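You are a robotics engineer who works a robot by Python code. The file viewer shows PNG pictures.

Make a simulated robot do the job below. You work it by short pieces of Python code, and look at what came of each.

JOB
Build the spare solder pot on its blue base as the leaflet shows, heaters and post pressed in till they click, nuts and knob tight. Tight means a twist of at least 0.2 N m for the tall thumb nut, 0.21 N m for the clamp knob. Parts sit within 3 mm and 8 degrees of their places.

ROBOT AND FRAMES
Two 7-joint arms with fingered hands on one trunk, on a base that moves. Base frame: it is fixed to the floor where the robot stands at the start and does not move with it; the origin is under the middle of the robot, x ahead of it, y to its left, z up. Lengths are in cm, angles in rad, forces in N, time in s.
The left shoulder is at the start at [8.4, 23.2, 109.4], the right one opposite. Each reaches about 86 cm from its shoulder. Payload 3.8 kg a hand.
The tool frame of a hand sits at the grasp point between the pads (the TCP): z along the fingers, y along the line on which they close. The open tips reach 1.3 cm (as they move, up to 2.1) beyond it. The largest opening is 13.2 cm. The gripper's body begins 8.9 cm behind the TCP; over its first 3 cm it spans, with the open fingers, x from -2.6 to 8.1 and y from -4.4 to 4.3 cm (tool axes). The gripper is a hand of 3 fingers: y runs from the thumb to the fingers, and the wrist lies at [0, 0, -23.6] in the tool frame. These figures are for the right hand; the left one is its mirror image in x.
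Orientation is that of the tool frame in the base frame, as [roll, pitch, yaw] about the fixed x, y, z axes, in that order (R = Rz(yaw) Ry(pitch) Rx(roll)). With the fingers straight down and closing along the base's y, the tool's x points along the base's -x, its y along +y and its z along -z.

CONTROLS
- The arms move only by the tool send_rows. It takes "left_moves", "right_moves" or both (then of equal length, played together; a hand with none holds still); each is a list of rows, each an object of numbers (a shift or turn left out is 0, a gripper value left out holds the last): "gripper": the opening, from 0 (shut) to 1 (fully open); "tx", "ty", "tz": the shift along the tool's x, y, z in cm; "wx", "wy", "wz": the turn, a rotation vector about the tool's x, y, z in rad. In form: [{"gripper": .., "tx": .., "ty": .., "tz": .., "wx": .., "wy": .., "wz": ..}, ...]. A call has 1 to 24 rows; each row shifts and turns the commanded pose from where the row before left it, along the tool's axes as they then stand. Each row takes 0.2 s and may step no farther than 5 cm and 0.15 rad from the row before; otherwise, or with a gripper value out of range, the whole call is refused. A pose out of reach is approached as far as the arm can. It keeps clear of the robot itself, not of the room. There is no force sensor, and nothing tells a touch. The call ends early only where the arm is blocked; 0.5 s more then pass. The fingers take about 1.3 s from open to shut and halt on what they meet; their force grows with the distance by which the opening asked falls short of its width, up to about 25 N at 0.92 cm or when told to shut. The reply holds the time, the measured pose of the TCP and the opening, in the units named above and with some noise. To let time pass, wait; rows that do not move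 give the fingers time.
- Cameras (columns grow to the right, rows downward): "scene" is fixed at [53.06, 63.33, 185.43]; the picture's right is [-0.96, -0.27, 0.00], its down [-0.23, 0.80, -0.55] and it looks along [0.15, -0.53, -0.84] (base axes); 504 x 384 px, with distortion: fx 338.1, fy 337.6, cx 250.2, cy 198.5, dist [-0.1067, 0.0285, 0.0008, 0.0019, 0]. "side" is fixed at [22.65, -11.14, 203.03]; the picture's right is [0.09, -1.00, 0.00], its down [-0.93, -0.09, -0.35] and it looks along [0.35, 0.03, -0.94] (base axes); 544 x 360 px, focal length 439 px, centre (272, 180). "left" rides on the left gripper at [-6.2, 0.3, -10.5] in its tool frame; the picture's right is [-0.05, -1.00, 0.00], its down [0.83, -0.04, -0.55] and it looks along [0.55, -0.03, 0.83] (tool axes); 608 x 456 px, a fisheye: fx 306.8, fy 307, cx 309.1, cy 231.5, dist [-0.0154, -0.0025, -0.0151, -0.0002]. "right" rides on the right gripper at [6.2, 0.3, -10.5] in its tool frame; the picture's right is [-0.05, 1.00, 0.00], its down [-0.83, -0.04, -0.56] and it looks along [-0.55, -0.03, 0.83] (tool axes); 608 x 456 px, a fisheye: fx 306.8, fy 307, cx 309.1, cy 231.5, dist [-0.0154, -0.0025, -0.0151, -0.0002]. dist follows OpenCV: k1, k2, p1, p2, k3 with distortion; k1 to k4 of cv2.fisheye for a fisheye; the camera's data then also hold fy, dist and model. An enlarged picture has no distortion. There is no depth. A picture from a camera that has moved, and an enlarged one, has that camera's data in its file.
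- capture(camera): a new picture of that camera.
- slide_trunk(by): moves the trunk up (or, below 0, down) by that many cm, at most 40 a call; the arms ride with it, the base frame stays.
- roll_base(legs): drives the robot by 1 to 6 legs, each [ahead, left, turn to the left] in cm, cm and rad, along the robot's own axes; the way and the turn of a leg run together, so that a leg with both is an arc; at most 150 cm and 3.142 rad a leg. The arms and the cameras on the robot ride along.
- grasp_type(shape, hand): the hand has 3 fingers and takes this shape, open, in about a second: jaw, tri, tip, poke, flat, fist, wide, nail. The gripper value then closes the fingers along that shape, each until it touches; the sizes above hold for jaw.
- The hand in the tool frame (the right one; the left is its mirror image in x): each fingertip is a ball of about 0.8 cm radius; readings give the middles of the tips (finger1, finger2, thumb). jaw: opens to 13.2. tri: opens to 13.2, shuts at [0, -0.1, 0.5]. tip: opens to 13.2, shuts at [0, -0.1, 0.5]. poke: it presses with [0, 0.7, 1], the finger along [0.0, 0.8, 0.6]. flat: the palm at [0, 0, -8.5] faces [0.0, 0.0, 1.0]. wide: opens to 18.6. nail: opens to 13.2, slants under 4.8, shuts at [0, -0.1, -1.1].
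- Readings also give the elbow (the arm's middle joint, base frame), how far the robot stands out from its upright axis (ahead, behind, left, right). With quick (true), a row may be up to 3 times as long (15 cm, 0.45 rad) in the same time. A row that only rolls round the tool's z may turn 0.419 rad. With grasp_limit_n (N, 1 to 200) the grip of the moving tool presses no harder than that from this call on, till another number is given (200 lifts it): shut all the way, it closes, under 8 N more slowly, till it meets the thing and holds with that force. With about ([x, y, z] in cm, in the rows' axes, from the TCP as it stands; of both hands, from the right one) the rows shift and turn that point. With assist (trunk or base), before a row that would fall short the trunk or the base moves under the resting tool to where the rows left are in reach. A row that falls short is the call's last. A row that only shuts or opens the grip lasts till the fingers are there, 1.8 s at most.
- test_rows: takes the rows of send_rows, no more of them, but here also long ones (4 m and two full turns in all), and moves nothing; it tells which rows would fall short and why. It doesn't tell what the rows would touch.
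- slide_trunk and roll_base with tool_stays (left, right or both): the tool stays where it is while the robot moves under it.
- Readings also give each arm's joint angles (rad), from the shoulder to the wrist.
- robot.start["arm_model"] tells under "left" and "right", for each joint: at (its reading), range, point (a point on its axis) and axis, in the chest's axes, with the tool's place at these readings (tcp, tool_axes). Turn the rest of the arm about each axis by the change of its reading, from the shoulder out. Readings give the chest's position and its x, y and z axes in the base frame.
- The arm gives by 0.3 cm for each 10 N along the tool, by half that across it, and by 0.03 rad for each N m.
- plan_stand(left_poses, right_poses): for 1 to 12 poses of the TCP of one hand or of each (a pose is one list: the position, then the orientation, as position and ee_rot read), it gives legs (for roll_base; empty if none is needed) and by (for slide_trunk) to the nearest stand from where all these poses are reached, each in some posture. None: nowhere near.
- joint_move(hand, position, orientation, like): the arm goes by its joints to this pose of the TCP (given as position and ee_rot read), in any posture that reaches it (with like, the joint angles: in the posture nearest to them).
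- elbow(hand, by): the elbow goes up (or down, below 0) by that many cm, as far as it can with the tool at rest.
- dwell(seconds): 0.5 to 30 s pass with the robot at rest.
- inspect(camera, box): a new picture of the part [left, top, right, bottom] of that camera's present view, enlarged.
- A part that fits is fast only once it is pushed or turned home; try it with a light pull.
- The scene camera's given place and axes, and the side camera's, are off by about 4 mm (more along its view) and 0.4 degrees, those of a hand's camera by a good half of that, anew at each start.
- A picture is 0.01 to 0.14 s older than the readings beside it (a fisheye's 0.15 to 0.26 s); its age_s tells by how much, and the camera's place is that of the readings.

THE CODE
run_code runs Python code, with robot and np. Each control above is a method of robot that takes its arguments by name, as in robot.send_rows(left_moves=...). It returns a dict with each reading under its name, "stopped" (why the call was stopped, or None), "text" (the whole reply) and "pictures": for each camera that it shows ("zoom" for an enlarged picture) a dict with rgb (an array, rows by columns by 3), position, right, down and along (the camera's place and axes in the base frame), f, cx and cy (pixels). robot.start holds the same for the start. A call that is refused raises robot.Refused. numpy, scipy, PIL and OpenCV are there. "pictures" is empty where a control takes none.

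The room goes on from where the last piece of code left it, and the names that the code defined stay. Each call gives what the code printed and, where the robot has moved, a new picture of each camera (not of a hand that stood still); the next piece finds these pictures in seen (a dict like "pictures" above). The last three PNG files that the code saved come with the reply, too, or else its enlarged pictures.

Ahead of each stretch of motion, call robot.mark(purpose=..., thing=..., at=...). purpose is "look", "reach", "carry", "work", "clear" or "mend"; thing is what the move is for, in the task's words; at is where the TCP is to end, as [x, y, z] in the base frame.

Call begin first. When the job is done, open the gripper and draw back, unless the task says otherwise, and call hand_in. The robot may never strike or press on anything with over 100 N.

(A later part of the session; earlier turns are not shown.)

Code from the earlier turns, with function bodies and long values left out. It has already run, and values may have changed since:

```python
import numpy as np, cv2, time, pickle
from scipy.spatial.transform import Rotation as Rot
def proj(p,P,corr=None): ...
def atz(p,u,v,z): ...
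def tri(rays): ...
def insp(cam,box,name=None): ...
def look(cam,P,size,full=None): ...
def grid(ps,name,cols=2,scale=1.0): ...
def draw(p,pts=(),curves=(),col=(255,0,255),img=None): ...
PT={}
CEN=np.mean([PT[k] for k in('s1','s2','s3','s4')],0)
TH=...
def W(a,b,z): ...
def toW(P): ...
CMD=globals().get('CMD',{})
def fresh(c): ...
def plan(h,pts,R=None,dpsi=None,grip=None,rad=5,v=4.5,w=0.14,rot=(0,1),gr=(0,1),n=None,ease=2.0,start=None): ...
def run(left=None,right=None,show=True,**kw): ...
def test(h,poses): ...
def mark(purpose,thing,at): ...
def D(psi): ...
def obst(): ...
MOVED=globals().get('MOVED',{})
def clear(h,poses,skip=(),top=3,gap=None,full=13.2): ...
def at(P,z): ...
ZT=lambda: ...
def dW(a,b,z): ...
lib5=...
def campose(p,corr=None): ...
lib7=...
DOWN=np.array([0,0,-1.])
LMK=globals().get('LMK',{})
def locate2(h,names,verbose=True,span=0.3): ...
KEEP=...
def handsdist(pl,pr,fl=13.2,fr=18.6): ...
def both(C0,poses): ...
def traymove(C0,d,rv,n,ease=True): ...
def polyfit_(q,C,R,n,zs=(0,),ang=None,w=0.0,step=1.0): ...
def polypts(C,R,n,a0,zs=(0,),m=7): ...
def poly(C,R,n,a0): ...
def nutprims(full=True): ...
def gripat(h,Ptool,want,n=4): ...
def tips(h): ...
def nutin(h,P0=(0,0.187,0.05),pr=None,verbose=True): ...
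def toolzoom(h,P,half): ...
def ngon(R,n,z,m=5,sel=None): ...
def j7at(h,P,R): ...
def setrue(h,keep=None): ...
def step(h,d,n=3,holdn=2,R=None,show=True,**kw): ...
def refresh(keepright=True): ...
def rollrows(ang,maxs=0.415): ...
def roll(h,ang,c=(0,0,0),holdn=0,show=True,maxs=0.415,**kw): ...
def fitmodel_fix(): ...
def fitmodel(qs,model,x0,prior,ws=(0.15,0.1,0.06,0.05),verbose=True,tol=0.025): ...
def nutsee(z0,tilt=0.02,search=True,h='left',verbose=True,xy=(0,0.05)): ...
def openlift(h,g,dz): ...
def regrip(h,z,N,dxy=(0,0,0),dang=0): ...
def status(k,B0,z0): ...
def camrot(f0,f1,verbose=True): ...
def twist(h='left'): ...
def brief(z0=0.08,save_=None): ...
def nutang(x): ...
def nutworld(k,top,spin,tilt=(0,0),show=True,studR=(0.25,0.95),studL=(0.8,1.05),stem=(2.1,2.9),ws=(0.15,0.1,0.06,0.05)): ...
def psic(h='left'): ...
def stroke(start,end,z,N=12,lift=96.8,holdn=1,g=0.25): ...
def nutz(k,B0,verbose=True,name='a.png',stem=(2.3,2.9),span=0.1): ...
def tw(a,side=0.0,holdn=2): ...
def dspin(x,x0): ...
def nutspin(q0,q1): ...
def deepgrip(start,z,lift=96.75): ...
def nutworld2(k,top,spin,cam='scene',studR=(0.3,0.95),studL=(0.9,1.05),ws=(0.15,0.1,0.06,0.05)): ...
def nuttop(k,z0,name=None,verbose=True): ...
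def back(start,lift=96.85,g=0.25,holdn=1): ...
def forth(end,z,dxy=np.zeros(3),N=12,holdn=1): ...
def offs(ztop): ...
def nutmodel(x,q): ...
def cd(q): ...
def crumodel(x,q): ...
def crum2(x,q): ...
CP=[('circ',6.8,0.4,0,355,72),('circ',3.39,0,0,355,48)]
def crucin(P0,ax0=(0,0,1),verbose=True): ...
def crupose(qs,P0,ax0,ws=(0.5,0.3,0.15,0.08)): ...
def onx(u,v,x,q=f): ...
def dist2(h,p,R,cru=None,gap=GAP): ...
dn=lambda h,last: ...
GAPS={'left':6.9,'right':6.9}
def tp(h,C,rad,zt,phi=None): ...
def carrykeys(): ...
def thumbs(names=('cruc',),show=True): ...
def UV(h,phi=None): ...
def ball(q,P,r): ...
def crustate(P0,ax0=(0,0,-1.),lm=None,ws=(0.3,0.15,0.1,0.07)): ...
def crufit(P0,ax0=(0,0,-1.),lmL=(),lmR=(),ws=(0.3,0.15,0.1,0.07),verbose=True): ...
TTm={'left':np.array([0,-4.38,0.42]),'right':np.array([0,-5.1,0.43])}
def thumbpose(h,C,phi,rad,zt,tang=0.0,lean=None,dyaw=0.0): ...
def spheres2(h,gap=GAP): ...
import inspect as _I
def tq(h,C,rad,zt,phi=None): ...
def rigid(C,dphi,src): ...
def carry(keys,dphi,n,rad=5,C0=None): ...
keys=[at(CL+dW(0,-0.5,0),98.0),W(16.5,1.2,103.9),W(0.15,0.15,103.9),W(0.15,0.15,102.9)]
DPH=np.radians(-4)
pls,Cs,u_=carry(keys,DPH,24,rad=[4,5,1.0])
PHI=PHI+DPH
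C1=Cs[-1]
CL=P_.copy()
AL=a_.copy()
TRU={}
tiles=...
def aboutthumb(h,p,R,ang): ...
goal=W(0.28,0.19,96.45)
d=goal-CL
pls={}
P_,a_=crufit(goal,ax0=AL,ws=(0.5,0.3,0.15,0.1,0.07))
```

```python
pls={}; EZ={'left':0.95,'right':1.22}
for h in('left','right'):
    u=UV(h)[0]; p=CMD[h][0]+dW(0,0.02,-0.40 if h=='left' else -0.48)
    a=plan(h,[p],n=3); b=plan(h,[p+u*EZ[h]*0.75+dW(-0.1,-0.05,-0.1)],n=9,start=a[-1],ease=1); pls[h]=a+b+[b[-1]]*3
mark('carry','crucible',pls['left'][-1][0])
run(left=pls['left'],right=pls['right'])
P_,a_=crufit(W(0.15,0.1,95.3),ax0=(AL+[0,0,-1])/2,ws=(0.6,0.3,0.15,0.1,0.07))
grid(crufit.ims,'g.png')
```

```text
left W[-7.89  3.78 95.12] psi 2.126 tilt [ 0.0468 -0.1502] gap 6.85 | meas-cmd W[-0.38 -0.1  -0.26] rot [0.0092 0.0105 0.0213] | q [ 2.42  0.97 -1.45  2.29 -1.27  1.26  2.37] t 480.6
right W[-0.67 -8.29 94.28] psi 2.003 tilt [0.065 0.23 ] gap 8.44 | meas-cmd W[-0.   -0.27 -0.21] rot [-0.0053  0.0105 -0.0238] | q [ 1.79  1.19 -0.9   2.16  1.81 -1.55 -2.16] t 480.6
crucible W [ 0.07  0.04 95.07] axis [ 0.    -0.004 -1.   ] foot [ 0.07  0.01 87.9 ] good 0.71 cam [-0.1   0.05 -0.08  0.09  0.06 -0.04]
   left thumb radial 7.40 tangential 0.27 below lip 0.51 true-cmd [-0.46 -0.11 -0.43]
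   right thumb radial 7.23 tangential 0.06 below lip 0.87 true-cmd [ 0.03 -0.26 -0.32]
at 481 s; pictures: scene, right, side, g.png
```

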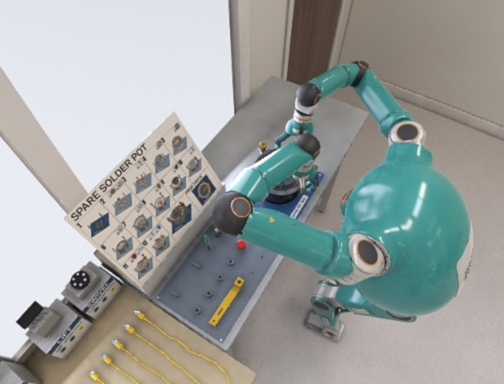

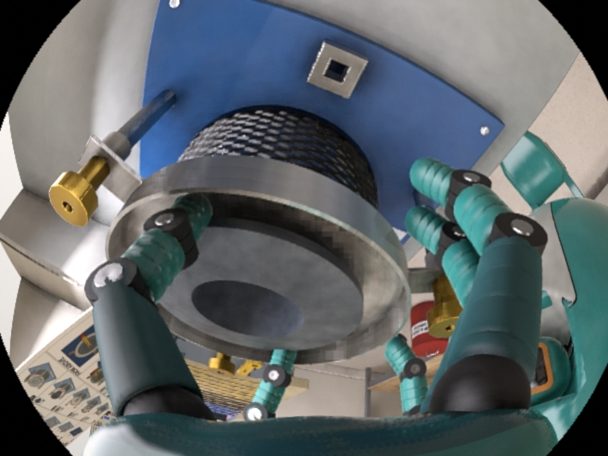

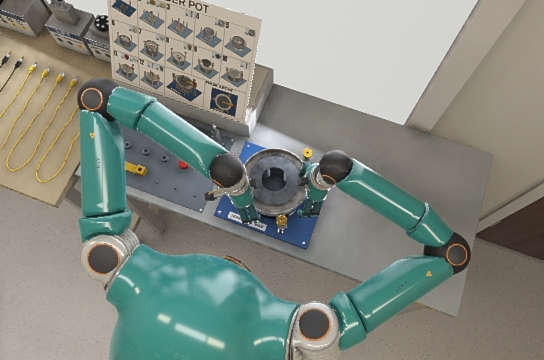

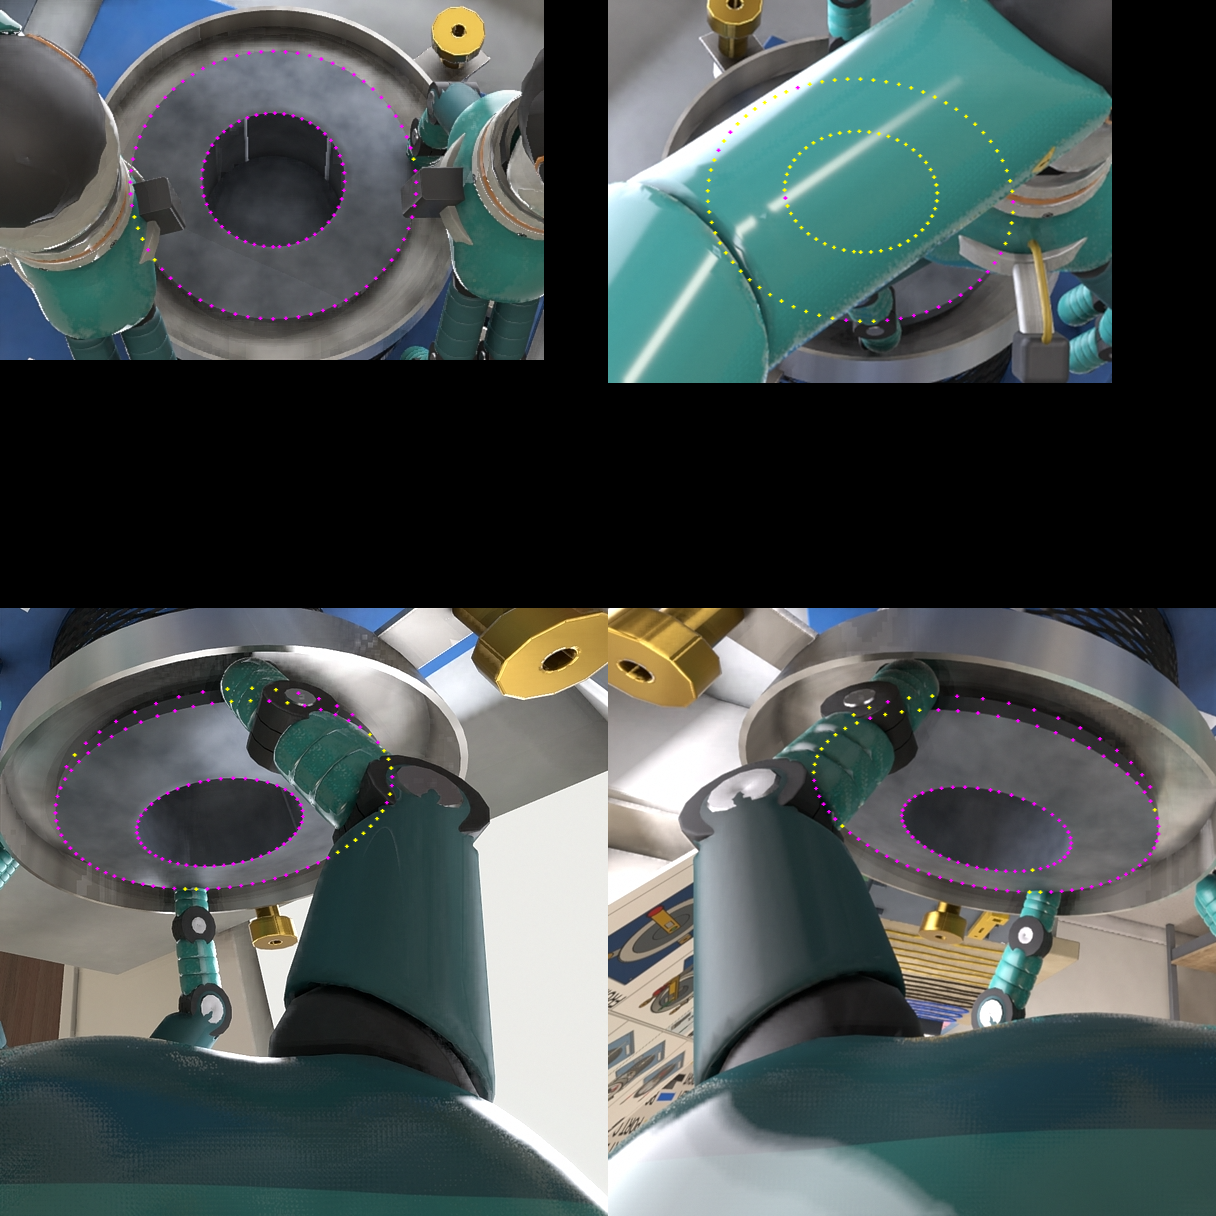

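```python
MOVED['cruc']=W(0,0,95.05)
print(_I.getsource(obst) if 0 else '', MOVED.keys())
fresh('right'); locate2('right',['bFR','bNR'])
KEEP['sockR']=look('right',PT['psock'],5)
KEEP['sockS']=look('side',PT['psock'],6)
print(toW(PT['psock']))
grid([KEEP[k] for k in('sockR','post3','post3top','post3bot','post4bot','post2')],'g.png',cols=3)
print(lib5[:3500])
```

```text
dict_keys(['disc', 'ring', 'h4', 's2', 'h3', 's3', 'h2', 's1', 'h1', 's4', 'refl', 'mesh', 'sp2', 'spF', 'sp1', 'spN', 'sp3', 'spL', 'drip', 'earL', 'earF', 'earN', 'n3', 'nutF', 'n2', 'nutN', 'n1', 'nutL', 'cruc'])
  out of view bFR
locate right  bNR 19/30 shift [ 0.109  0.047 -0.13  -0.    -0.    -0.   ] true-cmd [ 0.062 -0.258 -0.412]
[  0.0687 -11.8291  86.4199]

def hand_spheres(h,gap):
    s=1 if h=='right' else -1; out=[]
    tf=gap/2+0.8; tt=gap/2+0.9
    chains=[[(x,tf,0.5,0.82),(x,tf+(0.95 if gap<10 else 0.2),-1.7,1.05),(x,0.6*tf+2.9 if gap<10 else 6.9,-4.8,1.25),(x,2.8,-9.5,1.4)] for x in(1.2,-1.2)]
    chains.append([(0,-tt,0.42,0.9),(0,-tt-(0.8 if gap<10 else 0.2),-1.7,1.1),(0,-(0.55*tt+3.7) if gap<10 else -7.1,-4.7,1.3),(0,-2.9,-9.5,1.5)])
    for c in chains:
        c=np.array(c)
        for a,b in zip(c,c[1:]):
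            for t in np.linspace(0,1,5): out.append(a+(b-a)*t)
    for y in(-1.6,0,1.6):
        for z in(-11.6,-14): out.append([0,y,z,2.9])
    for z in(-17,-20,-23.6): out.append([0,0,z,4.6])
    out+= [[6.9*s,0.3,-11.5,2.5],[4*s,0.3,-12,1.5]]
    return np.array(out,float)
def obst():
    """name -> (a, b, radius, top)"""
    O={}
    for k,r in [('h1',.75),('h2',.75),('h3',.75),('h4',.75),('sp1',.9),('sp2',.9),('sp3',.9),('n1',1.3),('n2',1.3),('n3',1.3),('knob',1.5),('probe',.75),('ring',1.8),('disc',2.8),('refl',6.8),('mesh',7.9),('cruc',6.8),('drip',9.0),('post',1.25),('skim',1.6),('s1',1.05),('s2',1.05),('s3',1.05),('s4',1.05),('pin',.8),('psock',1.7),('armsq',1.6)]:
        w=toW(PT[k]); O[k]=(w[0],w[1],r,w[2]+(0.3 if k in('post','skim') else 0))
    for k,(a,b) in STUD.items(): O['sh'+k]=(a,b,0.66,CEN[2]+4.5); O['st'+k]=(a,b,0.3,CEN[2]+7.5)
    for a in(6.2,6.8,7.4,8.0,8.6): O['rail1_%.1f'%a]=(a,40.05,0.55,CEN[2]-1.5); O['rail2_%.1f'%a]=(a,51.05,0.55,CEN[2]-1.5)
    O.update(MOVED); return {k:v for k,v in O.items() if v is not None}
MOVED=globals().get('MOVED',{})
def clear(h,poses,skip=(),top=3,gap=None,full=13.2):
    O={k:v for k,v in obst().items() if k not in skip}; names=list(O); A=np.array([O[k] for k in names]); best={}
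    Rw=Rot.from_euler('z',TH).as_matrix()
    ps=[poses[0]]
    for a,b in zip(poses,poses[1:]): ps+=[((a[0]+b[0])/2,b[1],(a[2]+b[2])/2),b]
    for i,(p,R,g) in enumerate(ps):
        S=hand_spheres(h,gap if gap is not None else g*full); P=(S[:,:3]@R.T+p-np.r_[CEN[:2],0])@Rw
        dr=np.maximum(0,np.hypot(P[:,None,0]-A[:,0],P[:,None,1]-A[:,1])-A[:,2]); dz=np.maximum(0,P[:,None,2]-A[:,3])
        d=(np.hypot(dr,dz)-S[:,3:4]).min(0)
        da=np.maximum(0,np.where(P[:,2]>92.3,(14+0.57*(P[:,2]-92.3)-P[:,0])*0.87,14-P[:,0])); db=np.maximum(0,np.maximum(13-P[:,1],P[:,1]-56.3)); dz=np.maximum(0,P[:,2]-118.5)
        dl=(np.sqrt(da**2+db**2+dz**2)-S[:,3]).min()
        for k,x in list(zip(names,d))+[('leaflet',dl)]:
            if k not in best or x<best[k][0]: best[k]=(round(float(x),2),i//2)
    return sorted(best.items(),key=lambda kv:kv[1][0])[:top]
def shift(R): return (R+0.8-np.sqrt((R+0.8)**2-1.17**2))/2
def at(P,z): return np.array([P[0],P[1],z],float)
at 481 s; pictures: g.png
```

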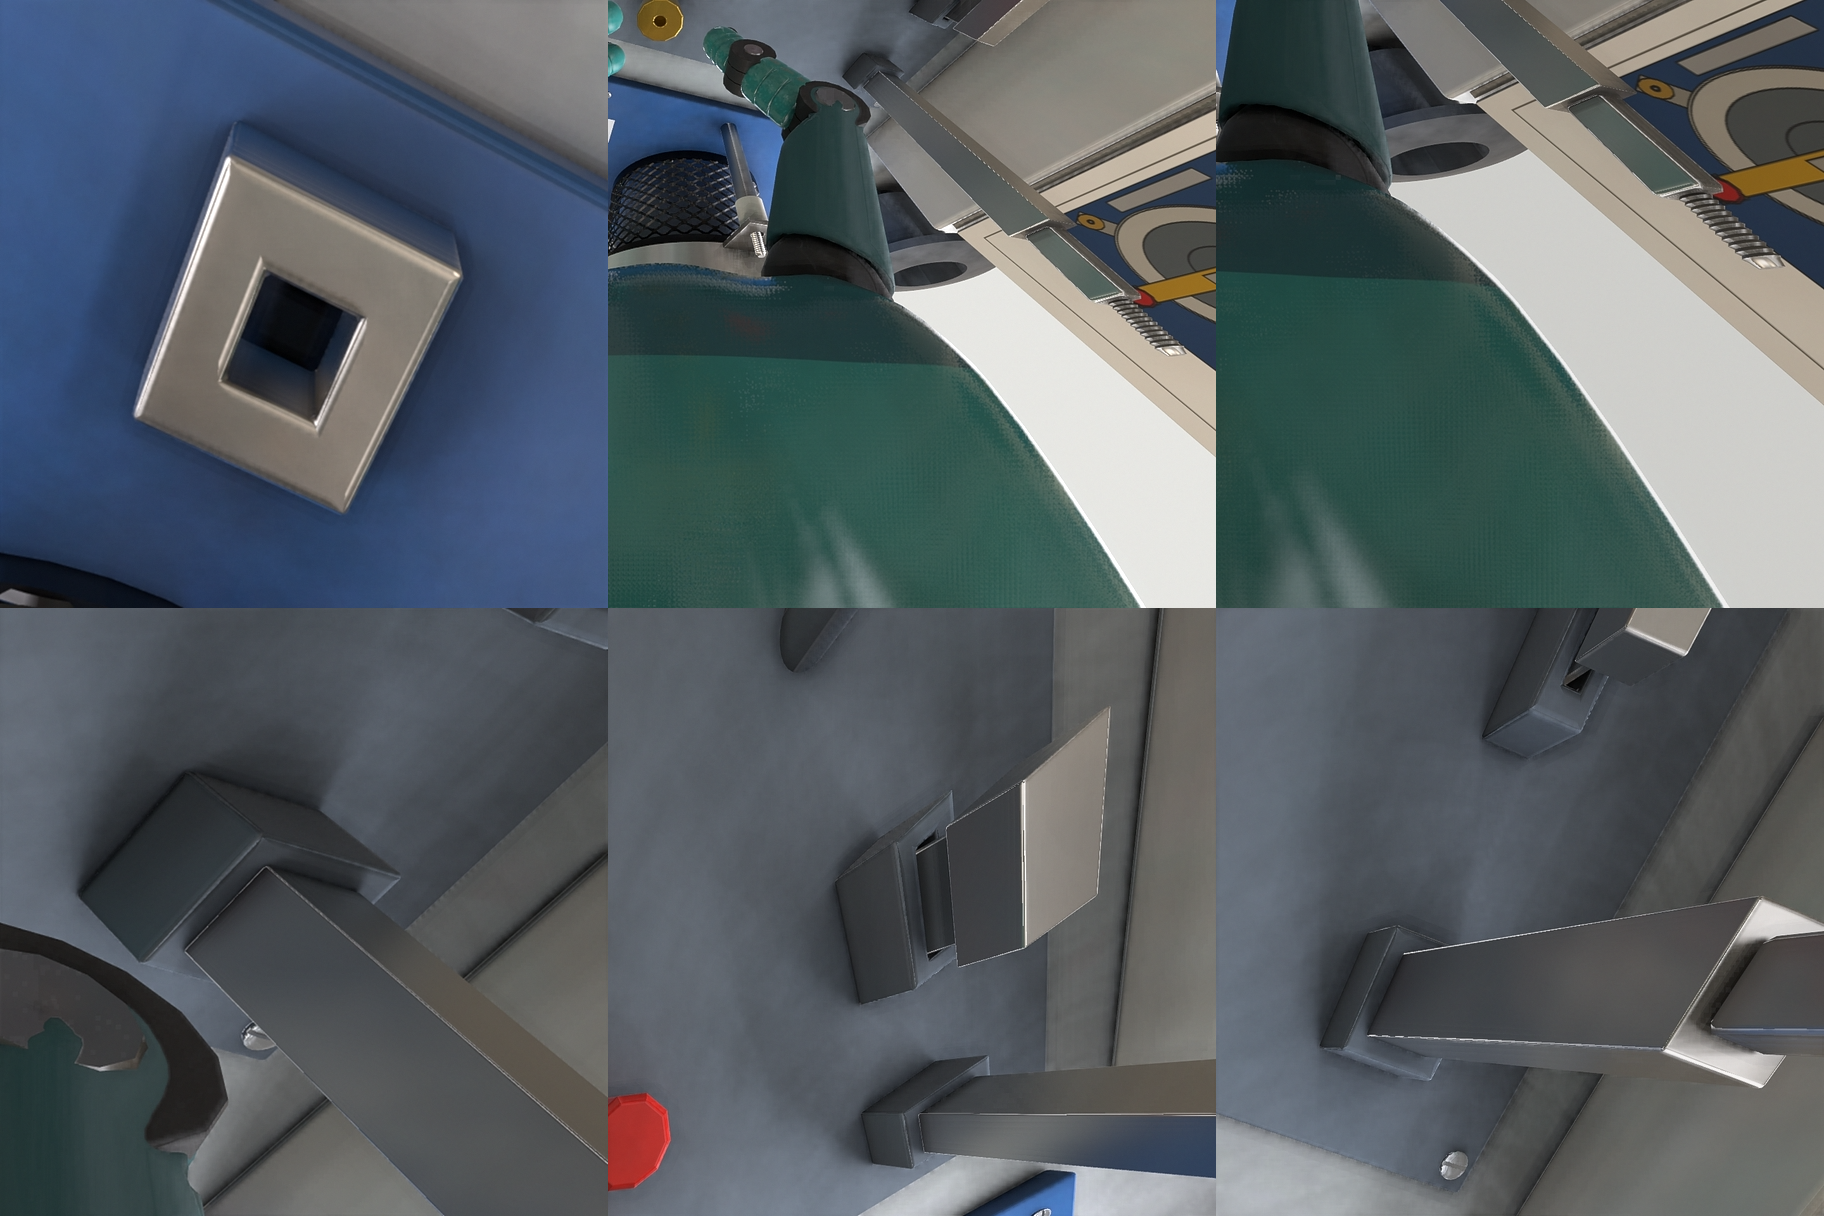

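```python
MOVED['cruc']=(0,0,6.8,95.05)
print(lib7[:6000])
fresh('scene')
a=insp('scene',[140,160,225,230]) if 0 else None
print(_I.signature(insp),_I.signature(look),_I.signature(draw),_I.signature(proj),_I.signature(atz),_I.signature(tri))
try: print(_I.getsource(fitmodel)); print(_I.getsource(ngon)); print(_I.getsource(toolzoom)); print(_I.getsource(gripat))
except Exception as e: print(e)
import glob; print(sorted(glob.glob('*.png'))[:60])
```

```text
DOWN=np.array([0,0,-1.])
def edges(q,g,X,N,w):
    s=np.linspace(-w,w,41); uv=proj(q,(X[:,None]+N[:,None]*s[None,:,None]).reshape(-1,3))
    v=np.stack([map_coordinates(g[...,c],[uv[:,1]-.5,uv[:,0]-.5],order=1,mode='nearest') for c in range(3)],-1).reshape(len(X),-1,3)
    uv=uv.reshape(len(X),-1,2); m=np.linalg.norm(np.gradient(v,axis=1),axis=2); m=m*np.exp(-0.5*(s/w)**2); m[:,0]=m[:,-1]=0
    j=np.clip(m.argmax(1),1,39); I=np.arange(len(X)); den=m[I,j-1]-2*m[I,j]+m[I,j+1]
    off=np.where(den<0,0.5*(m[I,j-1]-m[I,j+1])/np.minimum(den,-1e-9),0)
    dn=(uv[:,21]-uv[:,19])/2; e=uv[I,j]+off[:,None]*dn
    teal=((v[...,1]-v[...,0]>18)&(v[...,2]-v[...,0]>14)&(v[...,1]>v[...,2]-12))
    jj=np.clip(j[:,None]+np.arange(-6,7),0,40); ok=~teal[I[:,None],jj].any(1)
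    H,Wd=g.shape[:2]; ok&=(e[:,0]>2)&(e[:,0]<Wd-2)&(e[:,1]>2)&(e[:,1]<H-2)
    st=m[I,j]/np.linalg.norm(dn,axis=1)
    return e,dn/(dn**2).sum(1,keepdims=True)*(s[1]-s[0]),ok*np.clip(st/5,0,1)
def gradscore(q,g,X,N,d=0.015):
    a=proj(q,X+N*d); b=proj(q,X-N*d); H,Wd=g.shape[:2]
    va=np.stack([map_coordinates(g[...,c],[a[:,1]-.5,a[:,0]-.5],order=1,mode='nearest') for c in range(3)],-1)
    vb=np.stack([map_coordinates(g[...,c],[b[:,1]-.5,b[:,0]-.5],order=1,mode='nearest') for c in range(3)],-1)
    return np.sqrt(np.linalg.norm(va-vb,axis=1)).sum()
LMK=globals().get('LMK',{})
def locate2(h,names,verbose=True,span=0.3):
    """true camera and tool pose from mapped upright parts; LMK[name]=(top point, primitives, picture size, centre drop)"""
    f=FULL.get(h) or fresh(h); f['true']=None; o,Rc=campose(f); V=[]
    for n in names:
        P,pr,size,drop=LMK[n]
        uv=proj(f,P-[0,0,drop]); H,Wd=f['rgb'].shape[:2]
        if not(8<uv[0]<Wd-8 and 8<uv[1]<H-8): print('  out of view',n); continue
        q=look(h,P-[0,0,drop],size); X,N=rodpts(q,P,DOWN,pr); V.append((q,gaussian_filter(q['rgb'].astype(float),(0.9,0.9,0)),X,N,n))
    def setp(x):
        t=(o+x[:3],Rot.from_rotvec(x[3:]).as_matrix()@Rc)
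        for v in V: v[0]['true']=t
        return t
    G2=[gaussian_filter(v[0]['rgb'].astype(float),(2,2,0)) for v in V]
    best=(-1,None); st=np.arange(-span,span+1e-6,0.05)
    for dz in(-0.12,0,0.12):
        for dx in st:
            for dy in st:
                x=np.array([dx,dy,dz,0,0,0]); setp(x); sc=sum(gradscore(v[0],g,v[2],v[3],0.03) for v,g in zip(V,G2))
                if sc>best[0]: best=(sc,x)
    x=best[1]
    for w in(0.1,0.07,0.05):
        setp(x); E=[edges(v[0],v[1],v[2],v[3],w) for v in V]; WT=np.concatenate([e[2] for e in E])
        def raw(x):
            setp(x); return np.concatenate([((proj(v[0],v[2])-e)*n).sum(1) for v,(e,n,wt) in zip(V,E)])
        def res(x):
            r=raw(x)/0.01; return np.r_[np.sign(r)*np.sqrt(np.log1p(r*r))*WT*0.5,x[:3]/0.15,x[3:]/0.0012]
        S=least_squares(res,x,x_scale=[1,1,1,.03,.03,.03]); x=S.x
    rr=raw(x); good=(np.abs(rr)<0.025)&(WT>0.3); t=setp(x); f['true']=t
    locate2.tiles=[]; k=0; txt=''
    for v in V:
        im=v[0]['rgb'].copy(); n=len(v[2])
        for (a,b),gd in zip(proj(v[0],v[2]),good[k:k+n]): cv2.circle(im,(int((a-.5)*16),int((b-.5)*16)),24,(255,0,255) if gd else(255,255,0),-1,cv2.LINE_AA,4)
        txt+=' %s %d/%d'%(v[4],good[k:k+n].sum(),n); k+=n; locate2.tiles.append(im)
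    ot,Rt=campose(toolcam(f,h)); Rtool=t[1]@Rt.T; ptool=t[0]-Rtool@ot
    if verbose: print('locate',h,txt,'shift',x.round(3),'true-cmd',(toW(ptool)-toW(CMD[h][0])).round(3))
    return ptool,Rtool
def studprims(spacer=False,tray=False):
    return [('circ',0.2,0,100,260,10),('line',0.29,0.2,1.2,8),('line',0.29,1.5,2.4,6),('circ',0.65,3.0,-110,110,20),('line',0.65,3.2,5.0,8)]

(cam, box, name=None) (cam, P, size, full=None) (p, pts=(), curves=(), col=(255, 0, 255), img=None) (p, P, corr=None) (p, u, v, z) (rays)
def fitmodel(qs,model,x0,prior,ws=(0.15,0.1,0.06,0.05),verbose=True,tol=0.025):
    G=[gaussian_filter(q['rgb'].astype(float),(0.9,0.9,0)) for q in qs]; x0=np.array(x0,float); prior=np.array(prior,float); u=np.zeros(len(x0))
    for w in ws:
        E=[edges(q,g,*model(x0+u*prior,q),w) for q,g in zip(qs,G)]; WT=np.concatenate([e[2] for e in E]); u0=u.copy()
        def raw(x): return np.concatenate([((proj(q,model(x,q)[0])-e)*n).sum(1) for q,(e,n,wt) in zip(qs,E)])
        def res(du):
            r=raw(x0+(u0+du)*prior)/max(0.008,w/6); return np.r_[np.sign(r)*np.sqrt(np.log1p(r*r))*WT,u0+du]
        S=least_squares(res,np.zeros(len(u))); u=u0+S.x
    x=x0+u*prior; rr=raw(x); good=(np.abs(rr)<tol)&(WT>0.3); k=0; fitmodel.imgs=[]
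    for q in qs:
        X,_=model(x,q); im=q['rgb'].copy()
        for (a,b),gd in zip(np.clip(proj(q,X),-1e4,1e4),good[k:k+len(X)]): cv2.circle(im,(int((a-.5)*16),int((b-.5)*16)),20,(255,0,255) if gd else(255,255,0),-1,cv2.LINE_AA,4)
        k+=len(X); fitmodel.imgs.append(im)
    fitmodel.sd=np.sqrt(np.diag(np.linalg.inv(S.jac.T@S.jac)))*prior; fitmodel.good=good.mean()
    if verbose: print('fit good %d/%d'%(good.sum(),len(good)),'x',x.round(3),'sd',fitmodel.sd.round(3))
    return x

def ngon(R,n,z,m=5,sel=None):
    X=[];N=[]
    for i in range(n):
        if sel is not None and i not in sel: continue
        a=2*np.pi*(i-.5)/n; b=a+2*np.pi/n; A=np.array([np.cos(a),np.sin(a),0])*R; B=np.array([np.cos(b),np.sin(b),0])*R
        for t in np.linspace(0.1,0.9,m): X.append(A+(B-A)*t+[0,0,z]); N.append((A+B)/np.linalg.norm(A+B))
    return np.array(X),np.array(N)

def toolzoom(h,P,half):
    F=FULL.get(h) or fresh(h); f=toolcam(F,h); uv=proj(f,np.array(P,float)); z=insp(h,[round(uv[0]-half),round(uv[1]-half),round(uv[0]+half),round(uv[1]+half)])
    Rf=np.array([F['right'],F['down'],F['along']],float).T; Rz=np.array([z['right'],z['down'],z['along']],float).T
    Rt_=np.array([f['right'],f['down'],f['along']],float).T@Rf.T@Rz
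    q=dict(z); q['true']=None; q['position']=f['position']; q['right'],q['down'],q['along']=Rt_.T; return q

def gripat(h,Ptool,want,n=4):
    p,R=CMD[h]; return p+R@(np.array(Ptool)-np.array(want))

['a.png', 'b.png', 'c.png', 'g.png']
at 481 s; pictures: none, as the robot has not moved
```

```python
def boxedges(q,C,Rb,hx,hy,z0,z1,which='vtb',m=6,vr=(0.08,0.92),back=False):
    """points on the visible edges of a box (axes Rb, origin C), and directions across them"""
    o=campose(q)[0]; X=[];N=[]; ol=Rb.T@(o-C)
    vis={'x+':ol[0]>hx,'x-':ol[0]<-hx,'y+':ol[1]>hy,'y-':ol[1]<-hy}
    if 'fixvis' in q: vis=q['fixvis'].setdefault((round(z0),round(z1),which),vis)
    def add(A,B,n,r=(0.12,0.88)):
        A=C+Rb@np.array(A,float); B=C+Rb@np.array(B,float)
        for t in np.linspace(*r,n):
            P=A+(B-A)*t; nn=np.cross(B-A,P-o); X.append(P); N.append(nn/np.linalg.norm(nn))
    for sx in(1,-1):
        for sy in(1,-1):
            if 'v' in which and (vis['x+' if sx>0 else 'x-'] or vis['y+' if sy>0 else 'y-']): add((sx*hx,sy*hy,z0),(sx*hx,sy*hy,z1),m,vr)
    for k,A,B in(('x+',(hx,-hy),(hx,hy)),('x-',(-hx,-hy),(-hx,hy)),('y+',(-hx,hy),(hx,hy)),('y-',(-hx,-hy),(hx,-hy))):
        if 'T' in which or ('t' in which and vis[k]): add((*A,z1),(*B,z1),5)
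        if 'b' in which and vis[k]: add((*A,z0),(*B,z0),5)
    return np.array(X).reshape(-1,3),np.array(N).reshape(-1,3)
def cat(*L): return np.vstack([l[0] for l in L]),np.vstack([l[1] for l in L])
def RZ(a): return Rot.from_euler('z',TH+a).as_matrix()
KEEP['postS']=look('side',W(7.5,20.3,91.5),18)
for k in('post','post2','post3','post3top','post3bot','post4bot','postS'):
    q=KEEP[k]; print(k,toW(campose(q)[0]).round(2),q.get('true') is not None,q['rgb'].shape)
def wire(q,C,Rb,hx,hy,z0,z1):
    cs=[]; c=[(hx,hy),(-hx,hy),(-hx,-hy),(hx,-hy),(hx,hy)]
    for z in(z0,z1): cs.append(np.array([C+Rb@[x,y,z] for x,y in c]))
    for x,y in c[:4]: cs.append(np.array([C+Rb@[x,y,z0],C+Rb@[x,y,z1]]))
    return cs
ims=[]
for k in('post','post2','post3','post3top','post3bot','postS'):
    q=KEEP[k]; C=W(7.5,20.3,0)
    ims.append(draw(q,curves=wire(q,C,RZ(0),0.8,0.8,86.1,95.5)+wire(q,C,RZ(0),0.5,0.5,95.5,97.3)+wire(q,C,RZ(0),0.25,0.25,97.3,98.8)))
grid(ims,'g.png',cols=3)
```

```text
post [ -1.32  17.52 106.74] True (608, 608, 3)
post2 [ -1.32  17.52 106.74] True (608, 608, 3)
post3 [-10.57  26.75 100.15] True (608, 608, 3)
post3top [-10.57  26.75 100.15] True (608, 608, 3)
post3bot [-10.57  26.75 100.15] True (608, 608, 3)
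post4bot [ -4.65  31.33 100.35] True (608, 608, 3)
postS [-38.21 -13.9  202.86] False (360, 544, 3)
at 481 s; pictures: g.png
```

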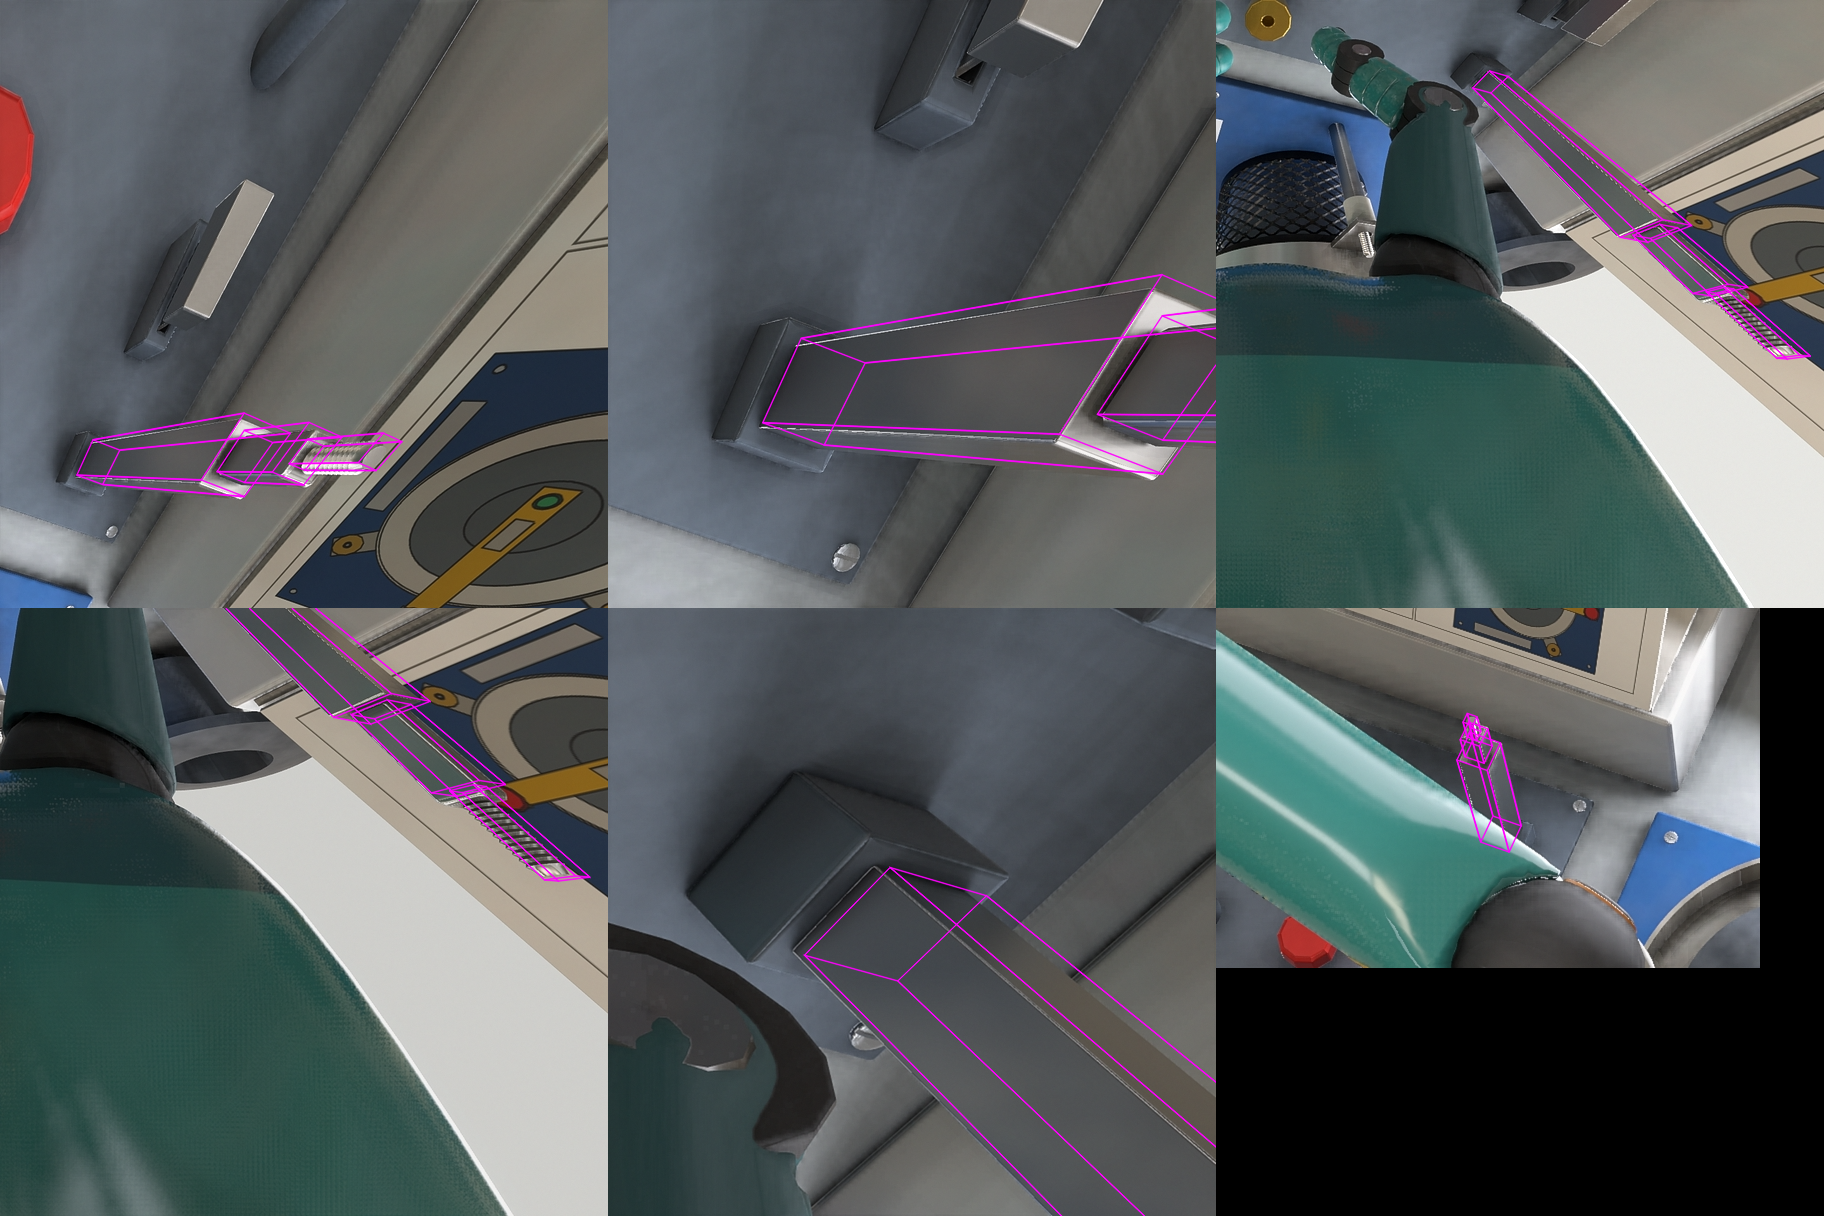

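```python
def postm(x,q):
    C=W(x[0],x[1],0); Rb=RZ(x[2])
    return cat(boxedges(q,C,Rb,x[3],x[3],x[4],x[5],'vtb',12),boxedges(q,C,Rb,x[6],x[6],x[5],x[7],'vt',5,(0.25,0.9)))
qs=[dict(KEEP[k],fixvis={}) for k in('post','post2','post3','post3top','post3bot','postS')]
xp=fitmodel(qs,postm,[7.45,20.25,0,0.8,86.1,95.5,0.5,97.3],[.2,.2,.05,.05,.3,.3,.05,.3],ws=(0.12,0.08,0.05,0.04))
ims=list(fitmodel.imgs)
grid(ims,'g.png',cols=3)
def sockm(x,q):
    C=W(x[0],x[1],0); Rb=RZ(x[2])
    return cat(boxedges(q,C,Rb,x[3],x[3],84.88,x[4],'vTb',4),boxedges(q,C,Rb,x[5],x[5],84.88,x[4],'T',4))
qs=[dict(KEEP[k],fixvis={}) for k in('sockR','sockS')]
xs=fitmodel(qs,sockm,[0.0,-11.85,0,1.35,86.42,0.6],[.2,.2,.05,.1,.15,.08],ws=(0.15,0.1,0.06,0.04))
grid(fitmodel.imgs,'a.png')
```

```text
fit good 329/486 x [ 7.502 20.208 -0.019  0.784 85.917 95.47   0.467 97.328] sd [0.002 0.001 0.001 0.001 0.005 0.003 0.001 0.003]
fit good 58/124 x [  0.013 -11.787   0.01    1.275  86.418   0.544] sd [0.002 0.004 0.003 0.002 0.014 0.002]
at 481 s; pictures: g.png, a.png
```

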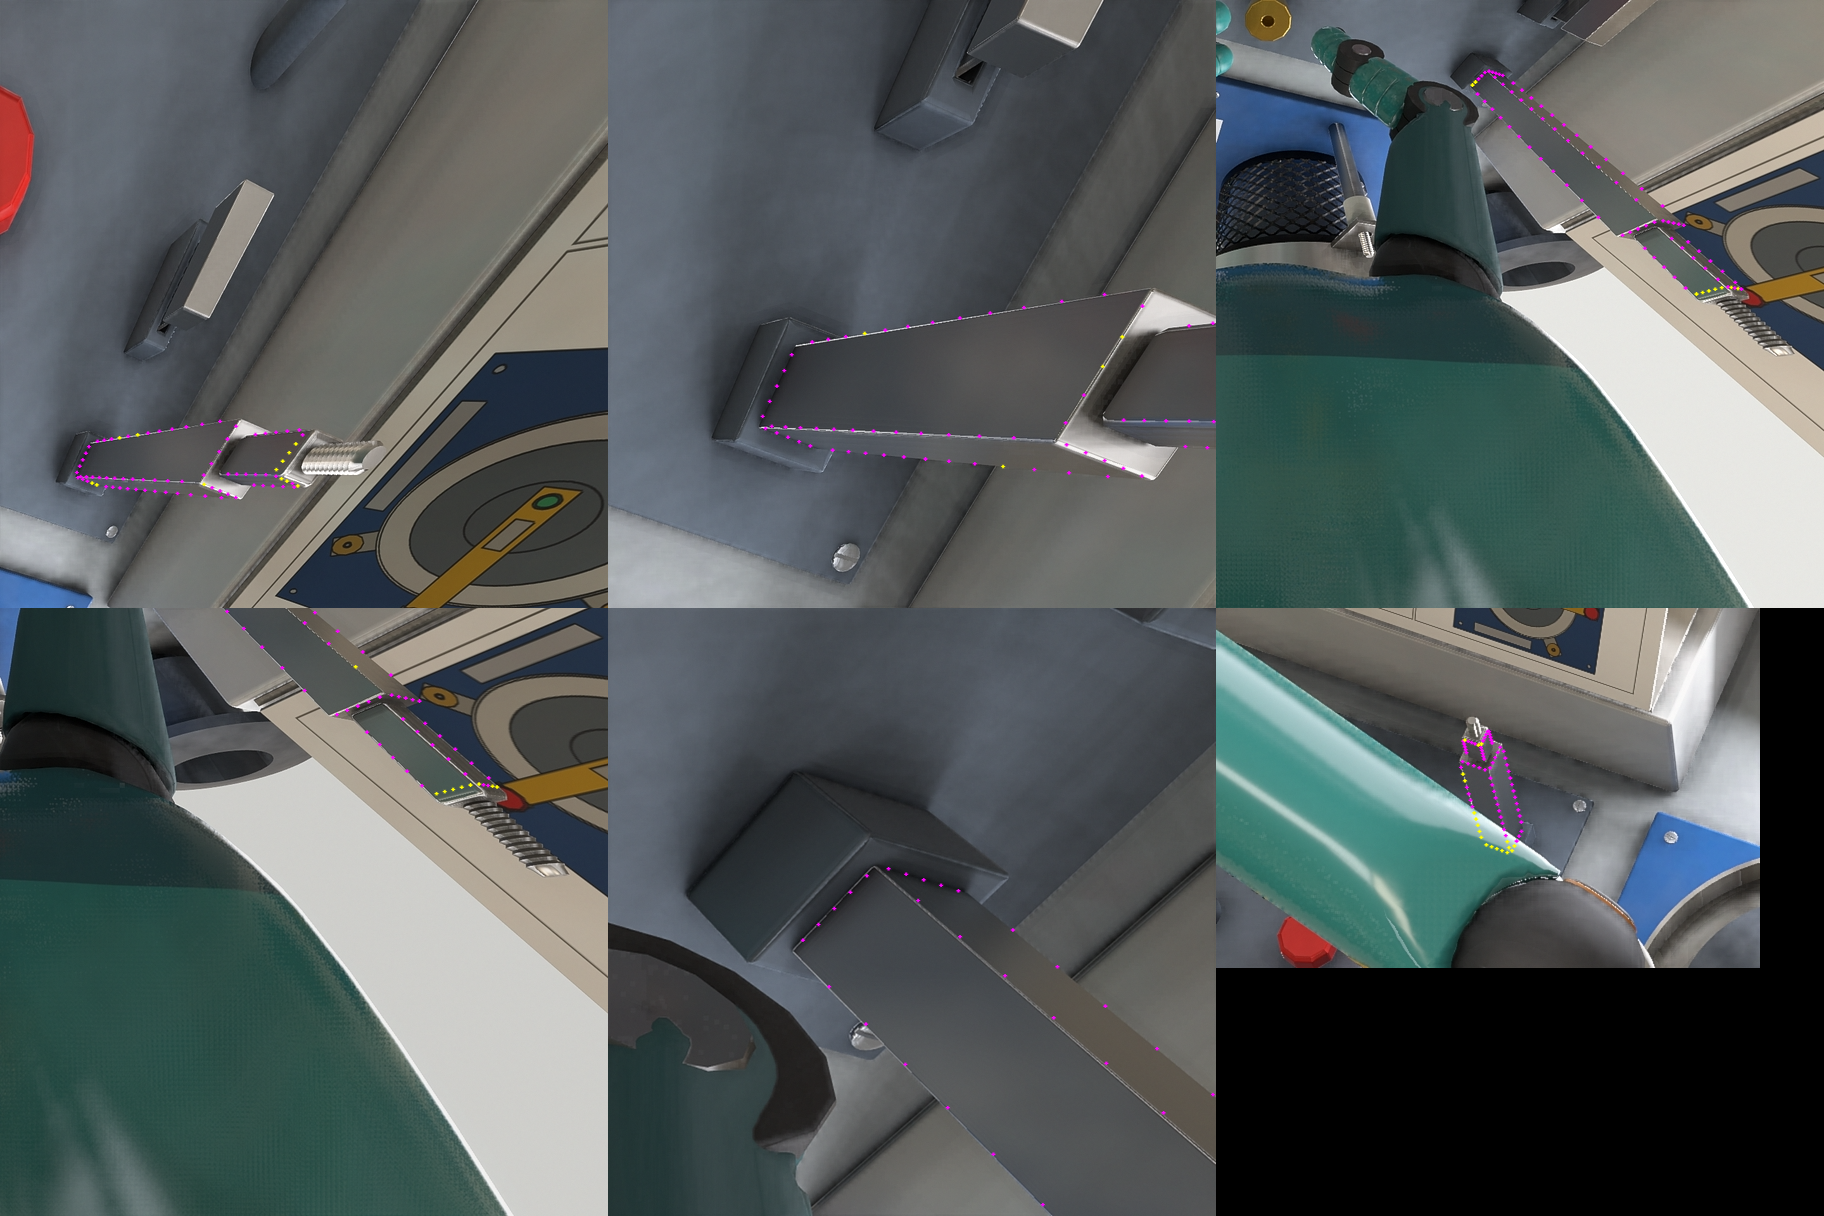

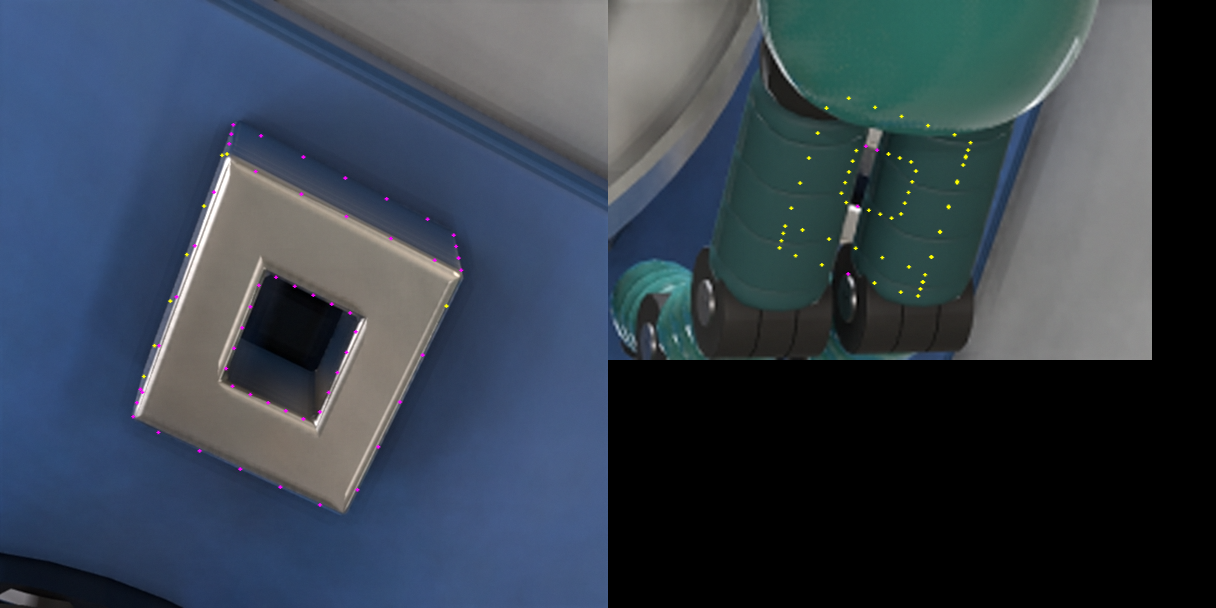

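```python
FW=18.6
POST0=W(7.50,20.21,0); SOCK=W(0.01,-11.79,86.45)
OFFP=dW(-0.06,-0.12,-0.12)
Rg=D(np.pi/2-0.019)
Pg=at(POST0,94.3)-Rg@np.array([0,0.05,0])-OFFP
uL=UV('left')[0]; uR=UV('right')[0]
a=plan('left',[CMD['left'][0]+uL*0.62+[0,0,0.15]],n=3); p=a[-1][0]
b=plan('left',[p+[0,0,5.8],at(Pg,101.3),Pg],R=Rg,grip=4.2/FW,start=a[-1],rad=[2.0,3.0],rot=(0.15,0.75),gr=(0.15,0.6),v=3.2)
L=a+b+[b[-1]]*2
Rp=Rot.from_rotvec(dW(1,0,0)*0.35).as_matrix()@D(np.pi/2); print('right z axis',(toW(CEN+Rp[:,2])-toW(CEN)).round(2))
PR=W(0,-24,96)
a=plan('right',[CMD['right'][0]+uR*0.78+[0,0,0.15]],n=3); p=a[-1][0]
b=plan('right',[p+[0,0,6.0],W(0,-17,100.5),PR],R=Rp,grip=0.7,start=a[-1],rad=[2.0,4.0],rot=(0.25,1),gr=(0.45,1),n=len(L)-5)
R_=a+b+[b[-1]]*2
print(len(L),len(R_))
print(clear('left',L[5:],skip=('drip','cruc'),full=FW,top=5),clear('right',R_[5:],skip=('drip','cruc'),full=FW,top=5))
for i in range(2,len(L)):
    print(i,toW(L[i][0]).round(1),{k:v for k,v in dist2('left',L[i][0]+dW(-.15,-.28,-.15),L[i][1],None,L[i][2]*FW).items() if v<2},toW(R_[i][0]).round(1),{k:v for k,v in dist2('right',R_[i][0]+dW(-.15,.08,-.1),R_[i][1],None,R_[i][2]*FW).items() if v<2})
print(handsdist(L,R_,FW,FW))
test('left',L); test('right',R_)
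```

```text
right z axis [ 0.    0.34 -0.94]
18 18
[('post', (0.75, 7)), ('leaflet', (2.89, 10)), ('nutL', (3.91, 4)), ('skim', (5.6, 12)), ('stL', (5.95, 4))] [('nutF', (4.19, 0)), ('nutN', (4.29, 0)), ('mesh', (5.09, 0)), ('s2', (5.55, 0)), ('earN', (5.61, 0))]
2 [-7.9  4.4 95.5] {'rim': 0.49, 'mesh': 1.41} [-0.2 -8.7 94.6] {'rim': 0.4, 'mesh': 1.12}
3 [-7.9  4.4 96.3] {'rim': 0.71} [-0.2 -8.7 95.1] {'rim': 0.57, 'mesh': 1.62}
4 [-7.9  4.4 98.5] {} [-0.2 -8.7 96.6] {'rim': 1.04}
5 [ -7.2   5.1 101.1] {} [-0.2 -8.7 98.6] {}
6 [ -5.1   7.2 101.3] {} [ -0.2  -9.4 100.3] {}
7 [ -3.    9.4 101.3] {} [ -0.2 -11.3 100.6] {}
8 [ -0.9  11.5 101.3] {} [ -0.1 -13.3 100.6] {}
9 [  1.2  13.7 101.3] {} [ -0.1 -15.2 100.4] {}
10 [  3.3  15.8 101.3] {} [ -0.  -17.2  99.9] {}
11 [  5.3  18.  101.3] {'post': 1.39} [ -0.  -19.   99.1] {}
12 [  7.2  19.9 100.3] {'post': 0.75} [  0.  -20.7  98.1] {}
13 [ 7.6 20.3 97.4] {'post': 0.88} [  0.  -22.3  97.1] {}
14 [ 7.6 20.3 95.2] {'post': 0.88} [  0.  -23.6  96.3] {}
15 [ 7.6 20.3 94.4] {'post': 0.88} [  0. -24.  96.] {}
16 [ 7.6 20.3 94.4] {'post': 0.88} [  0. -24.  96.] {}
17 [ 7.6 20.3 94.4] {'post': 0.88} [  0. -24.  96.] {}
9.5
left 18 rows: every row is in reach
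left fingertips at the last pose, as now bent (base frame): [[72.0, 12.0, 93.8], [71.3, 9.7, 93.8], [79.9, 8.5, 93.9]]
right 18 rows: every row is in reach
right fingertips at the last pose, as now bent (base frame): [[51.8, -30.3, 95.1], [52.4, -28.2, 95.9], [61.9, -32.0, 95.6]]
at 481 s; pictures: scene, side
```

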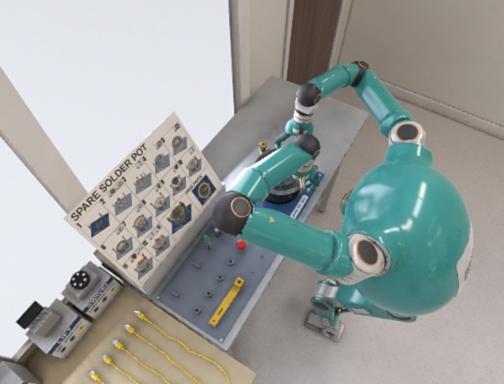

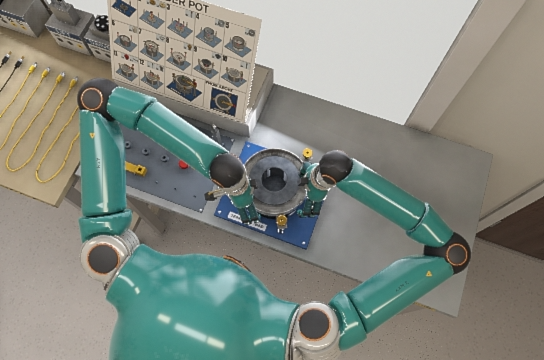

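```python
mark('clear','crucible',L[2][0])
run(left=L[:3],right=R_[:3],show=False)
mark('reach','post',L[-1][0])
run(left=L[3:],right=R_[3:])
for c in('side','scene','left','right'): fresh(c)
LMK['cruc0']=(W(0,0,95.05),CP,17,0.5)
P_,a_=crupose([look(c,W(0,0,94.6),17) for c in('side','scene')],W(0,0,95.05),DOWN,ws=(0.3,0.15,0.08)); print('crucible',toW(P_).round(2),a_.round(3))
ims=list(fitmodel.imgs)
q=look('left',W(7.5,20.2,91),12); ims.append(draw(q,curves=wire(q,POST0,RZ(-0.019),0.79,0.79,85.92,95.47)))
ims.append(look('right',SOCK,8))
grid(ims,'g.png')
```

```text
left W[ 7.13 19.98 94.35] psi 1.554 tilt [-0.0046 -0.0028] gap 4.21 | meas-cmd W[-0.48 -0.35 -0.07] rot [-0.0028  0.0046  0.0021] | q [ 2.15  1.24 -1.43  1.86 -1.29  1.55  1.07] t 484.8
right W[ -0.14 -23.96  95.93] psi 1.574 tilt [0.0941 0.3327] gap 13.11 | meas-cmd W[-0.14  0.04 -0.07] rot [ 0.002  -0.004   0.0029] | q [ 1.46  1.74 -0.73  2.09  2.09 -1.41 -2.34] t 484.8
fit good 239/240 x [ 0.067  0.033  0.008 -0.    -0.003] sd [0.002 0.002 0.003 0.001 0.001]
crucible [ 0.06  0.05 95.06] [-0.    -0.003 -1.   ]
at 485 s; pictures: scene, right, left, side, g.png
```

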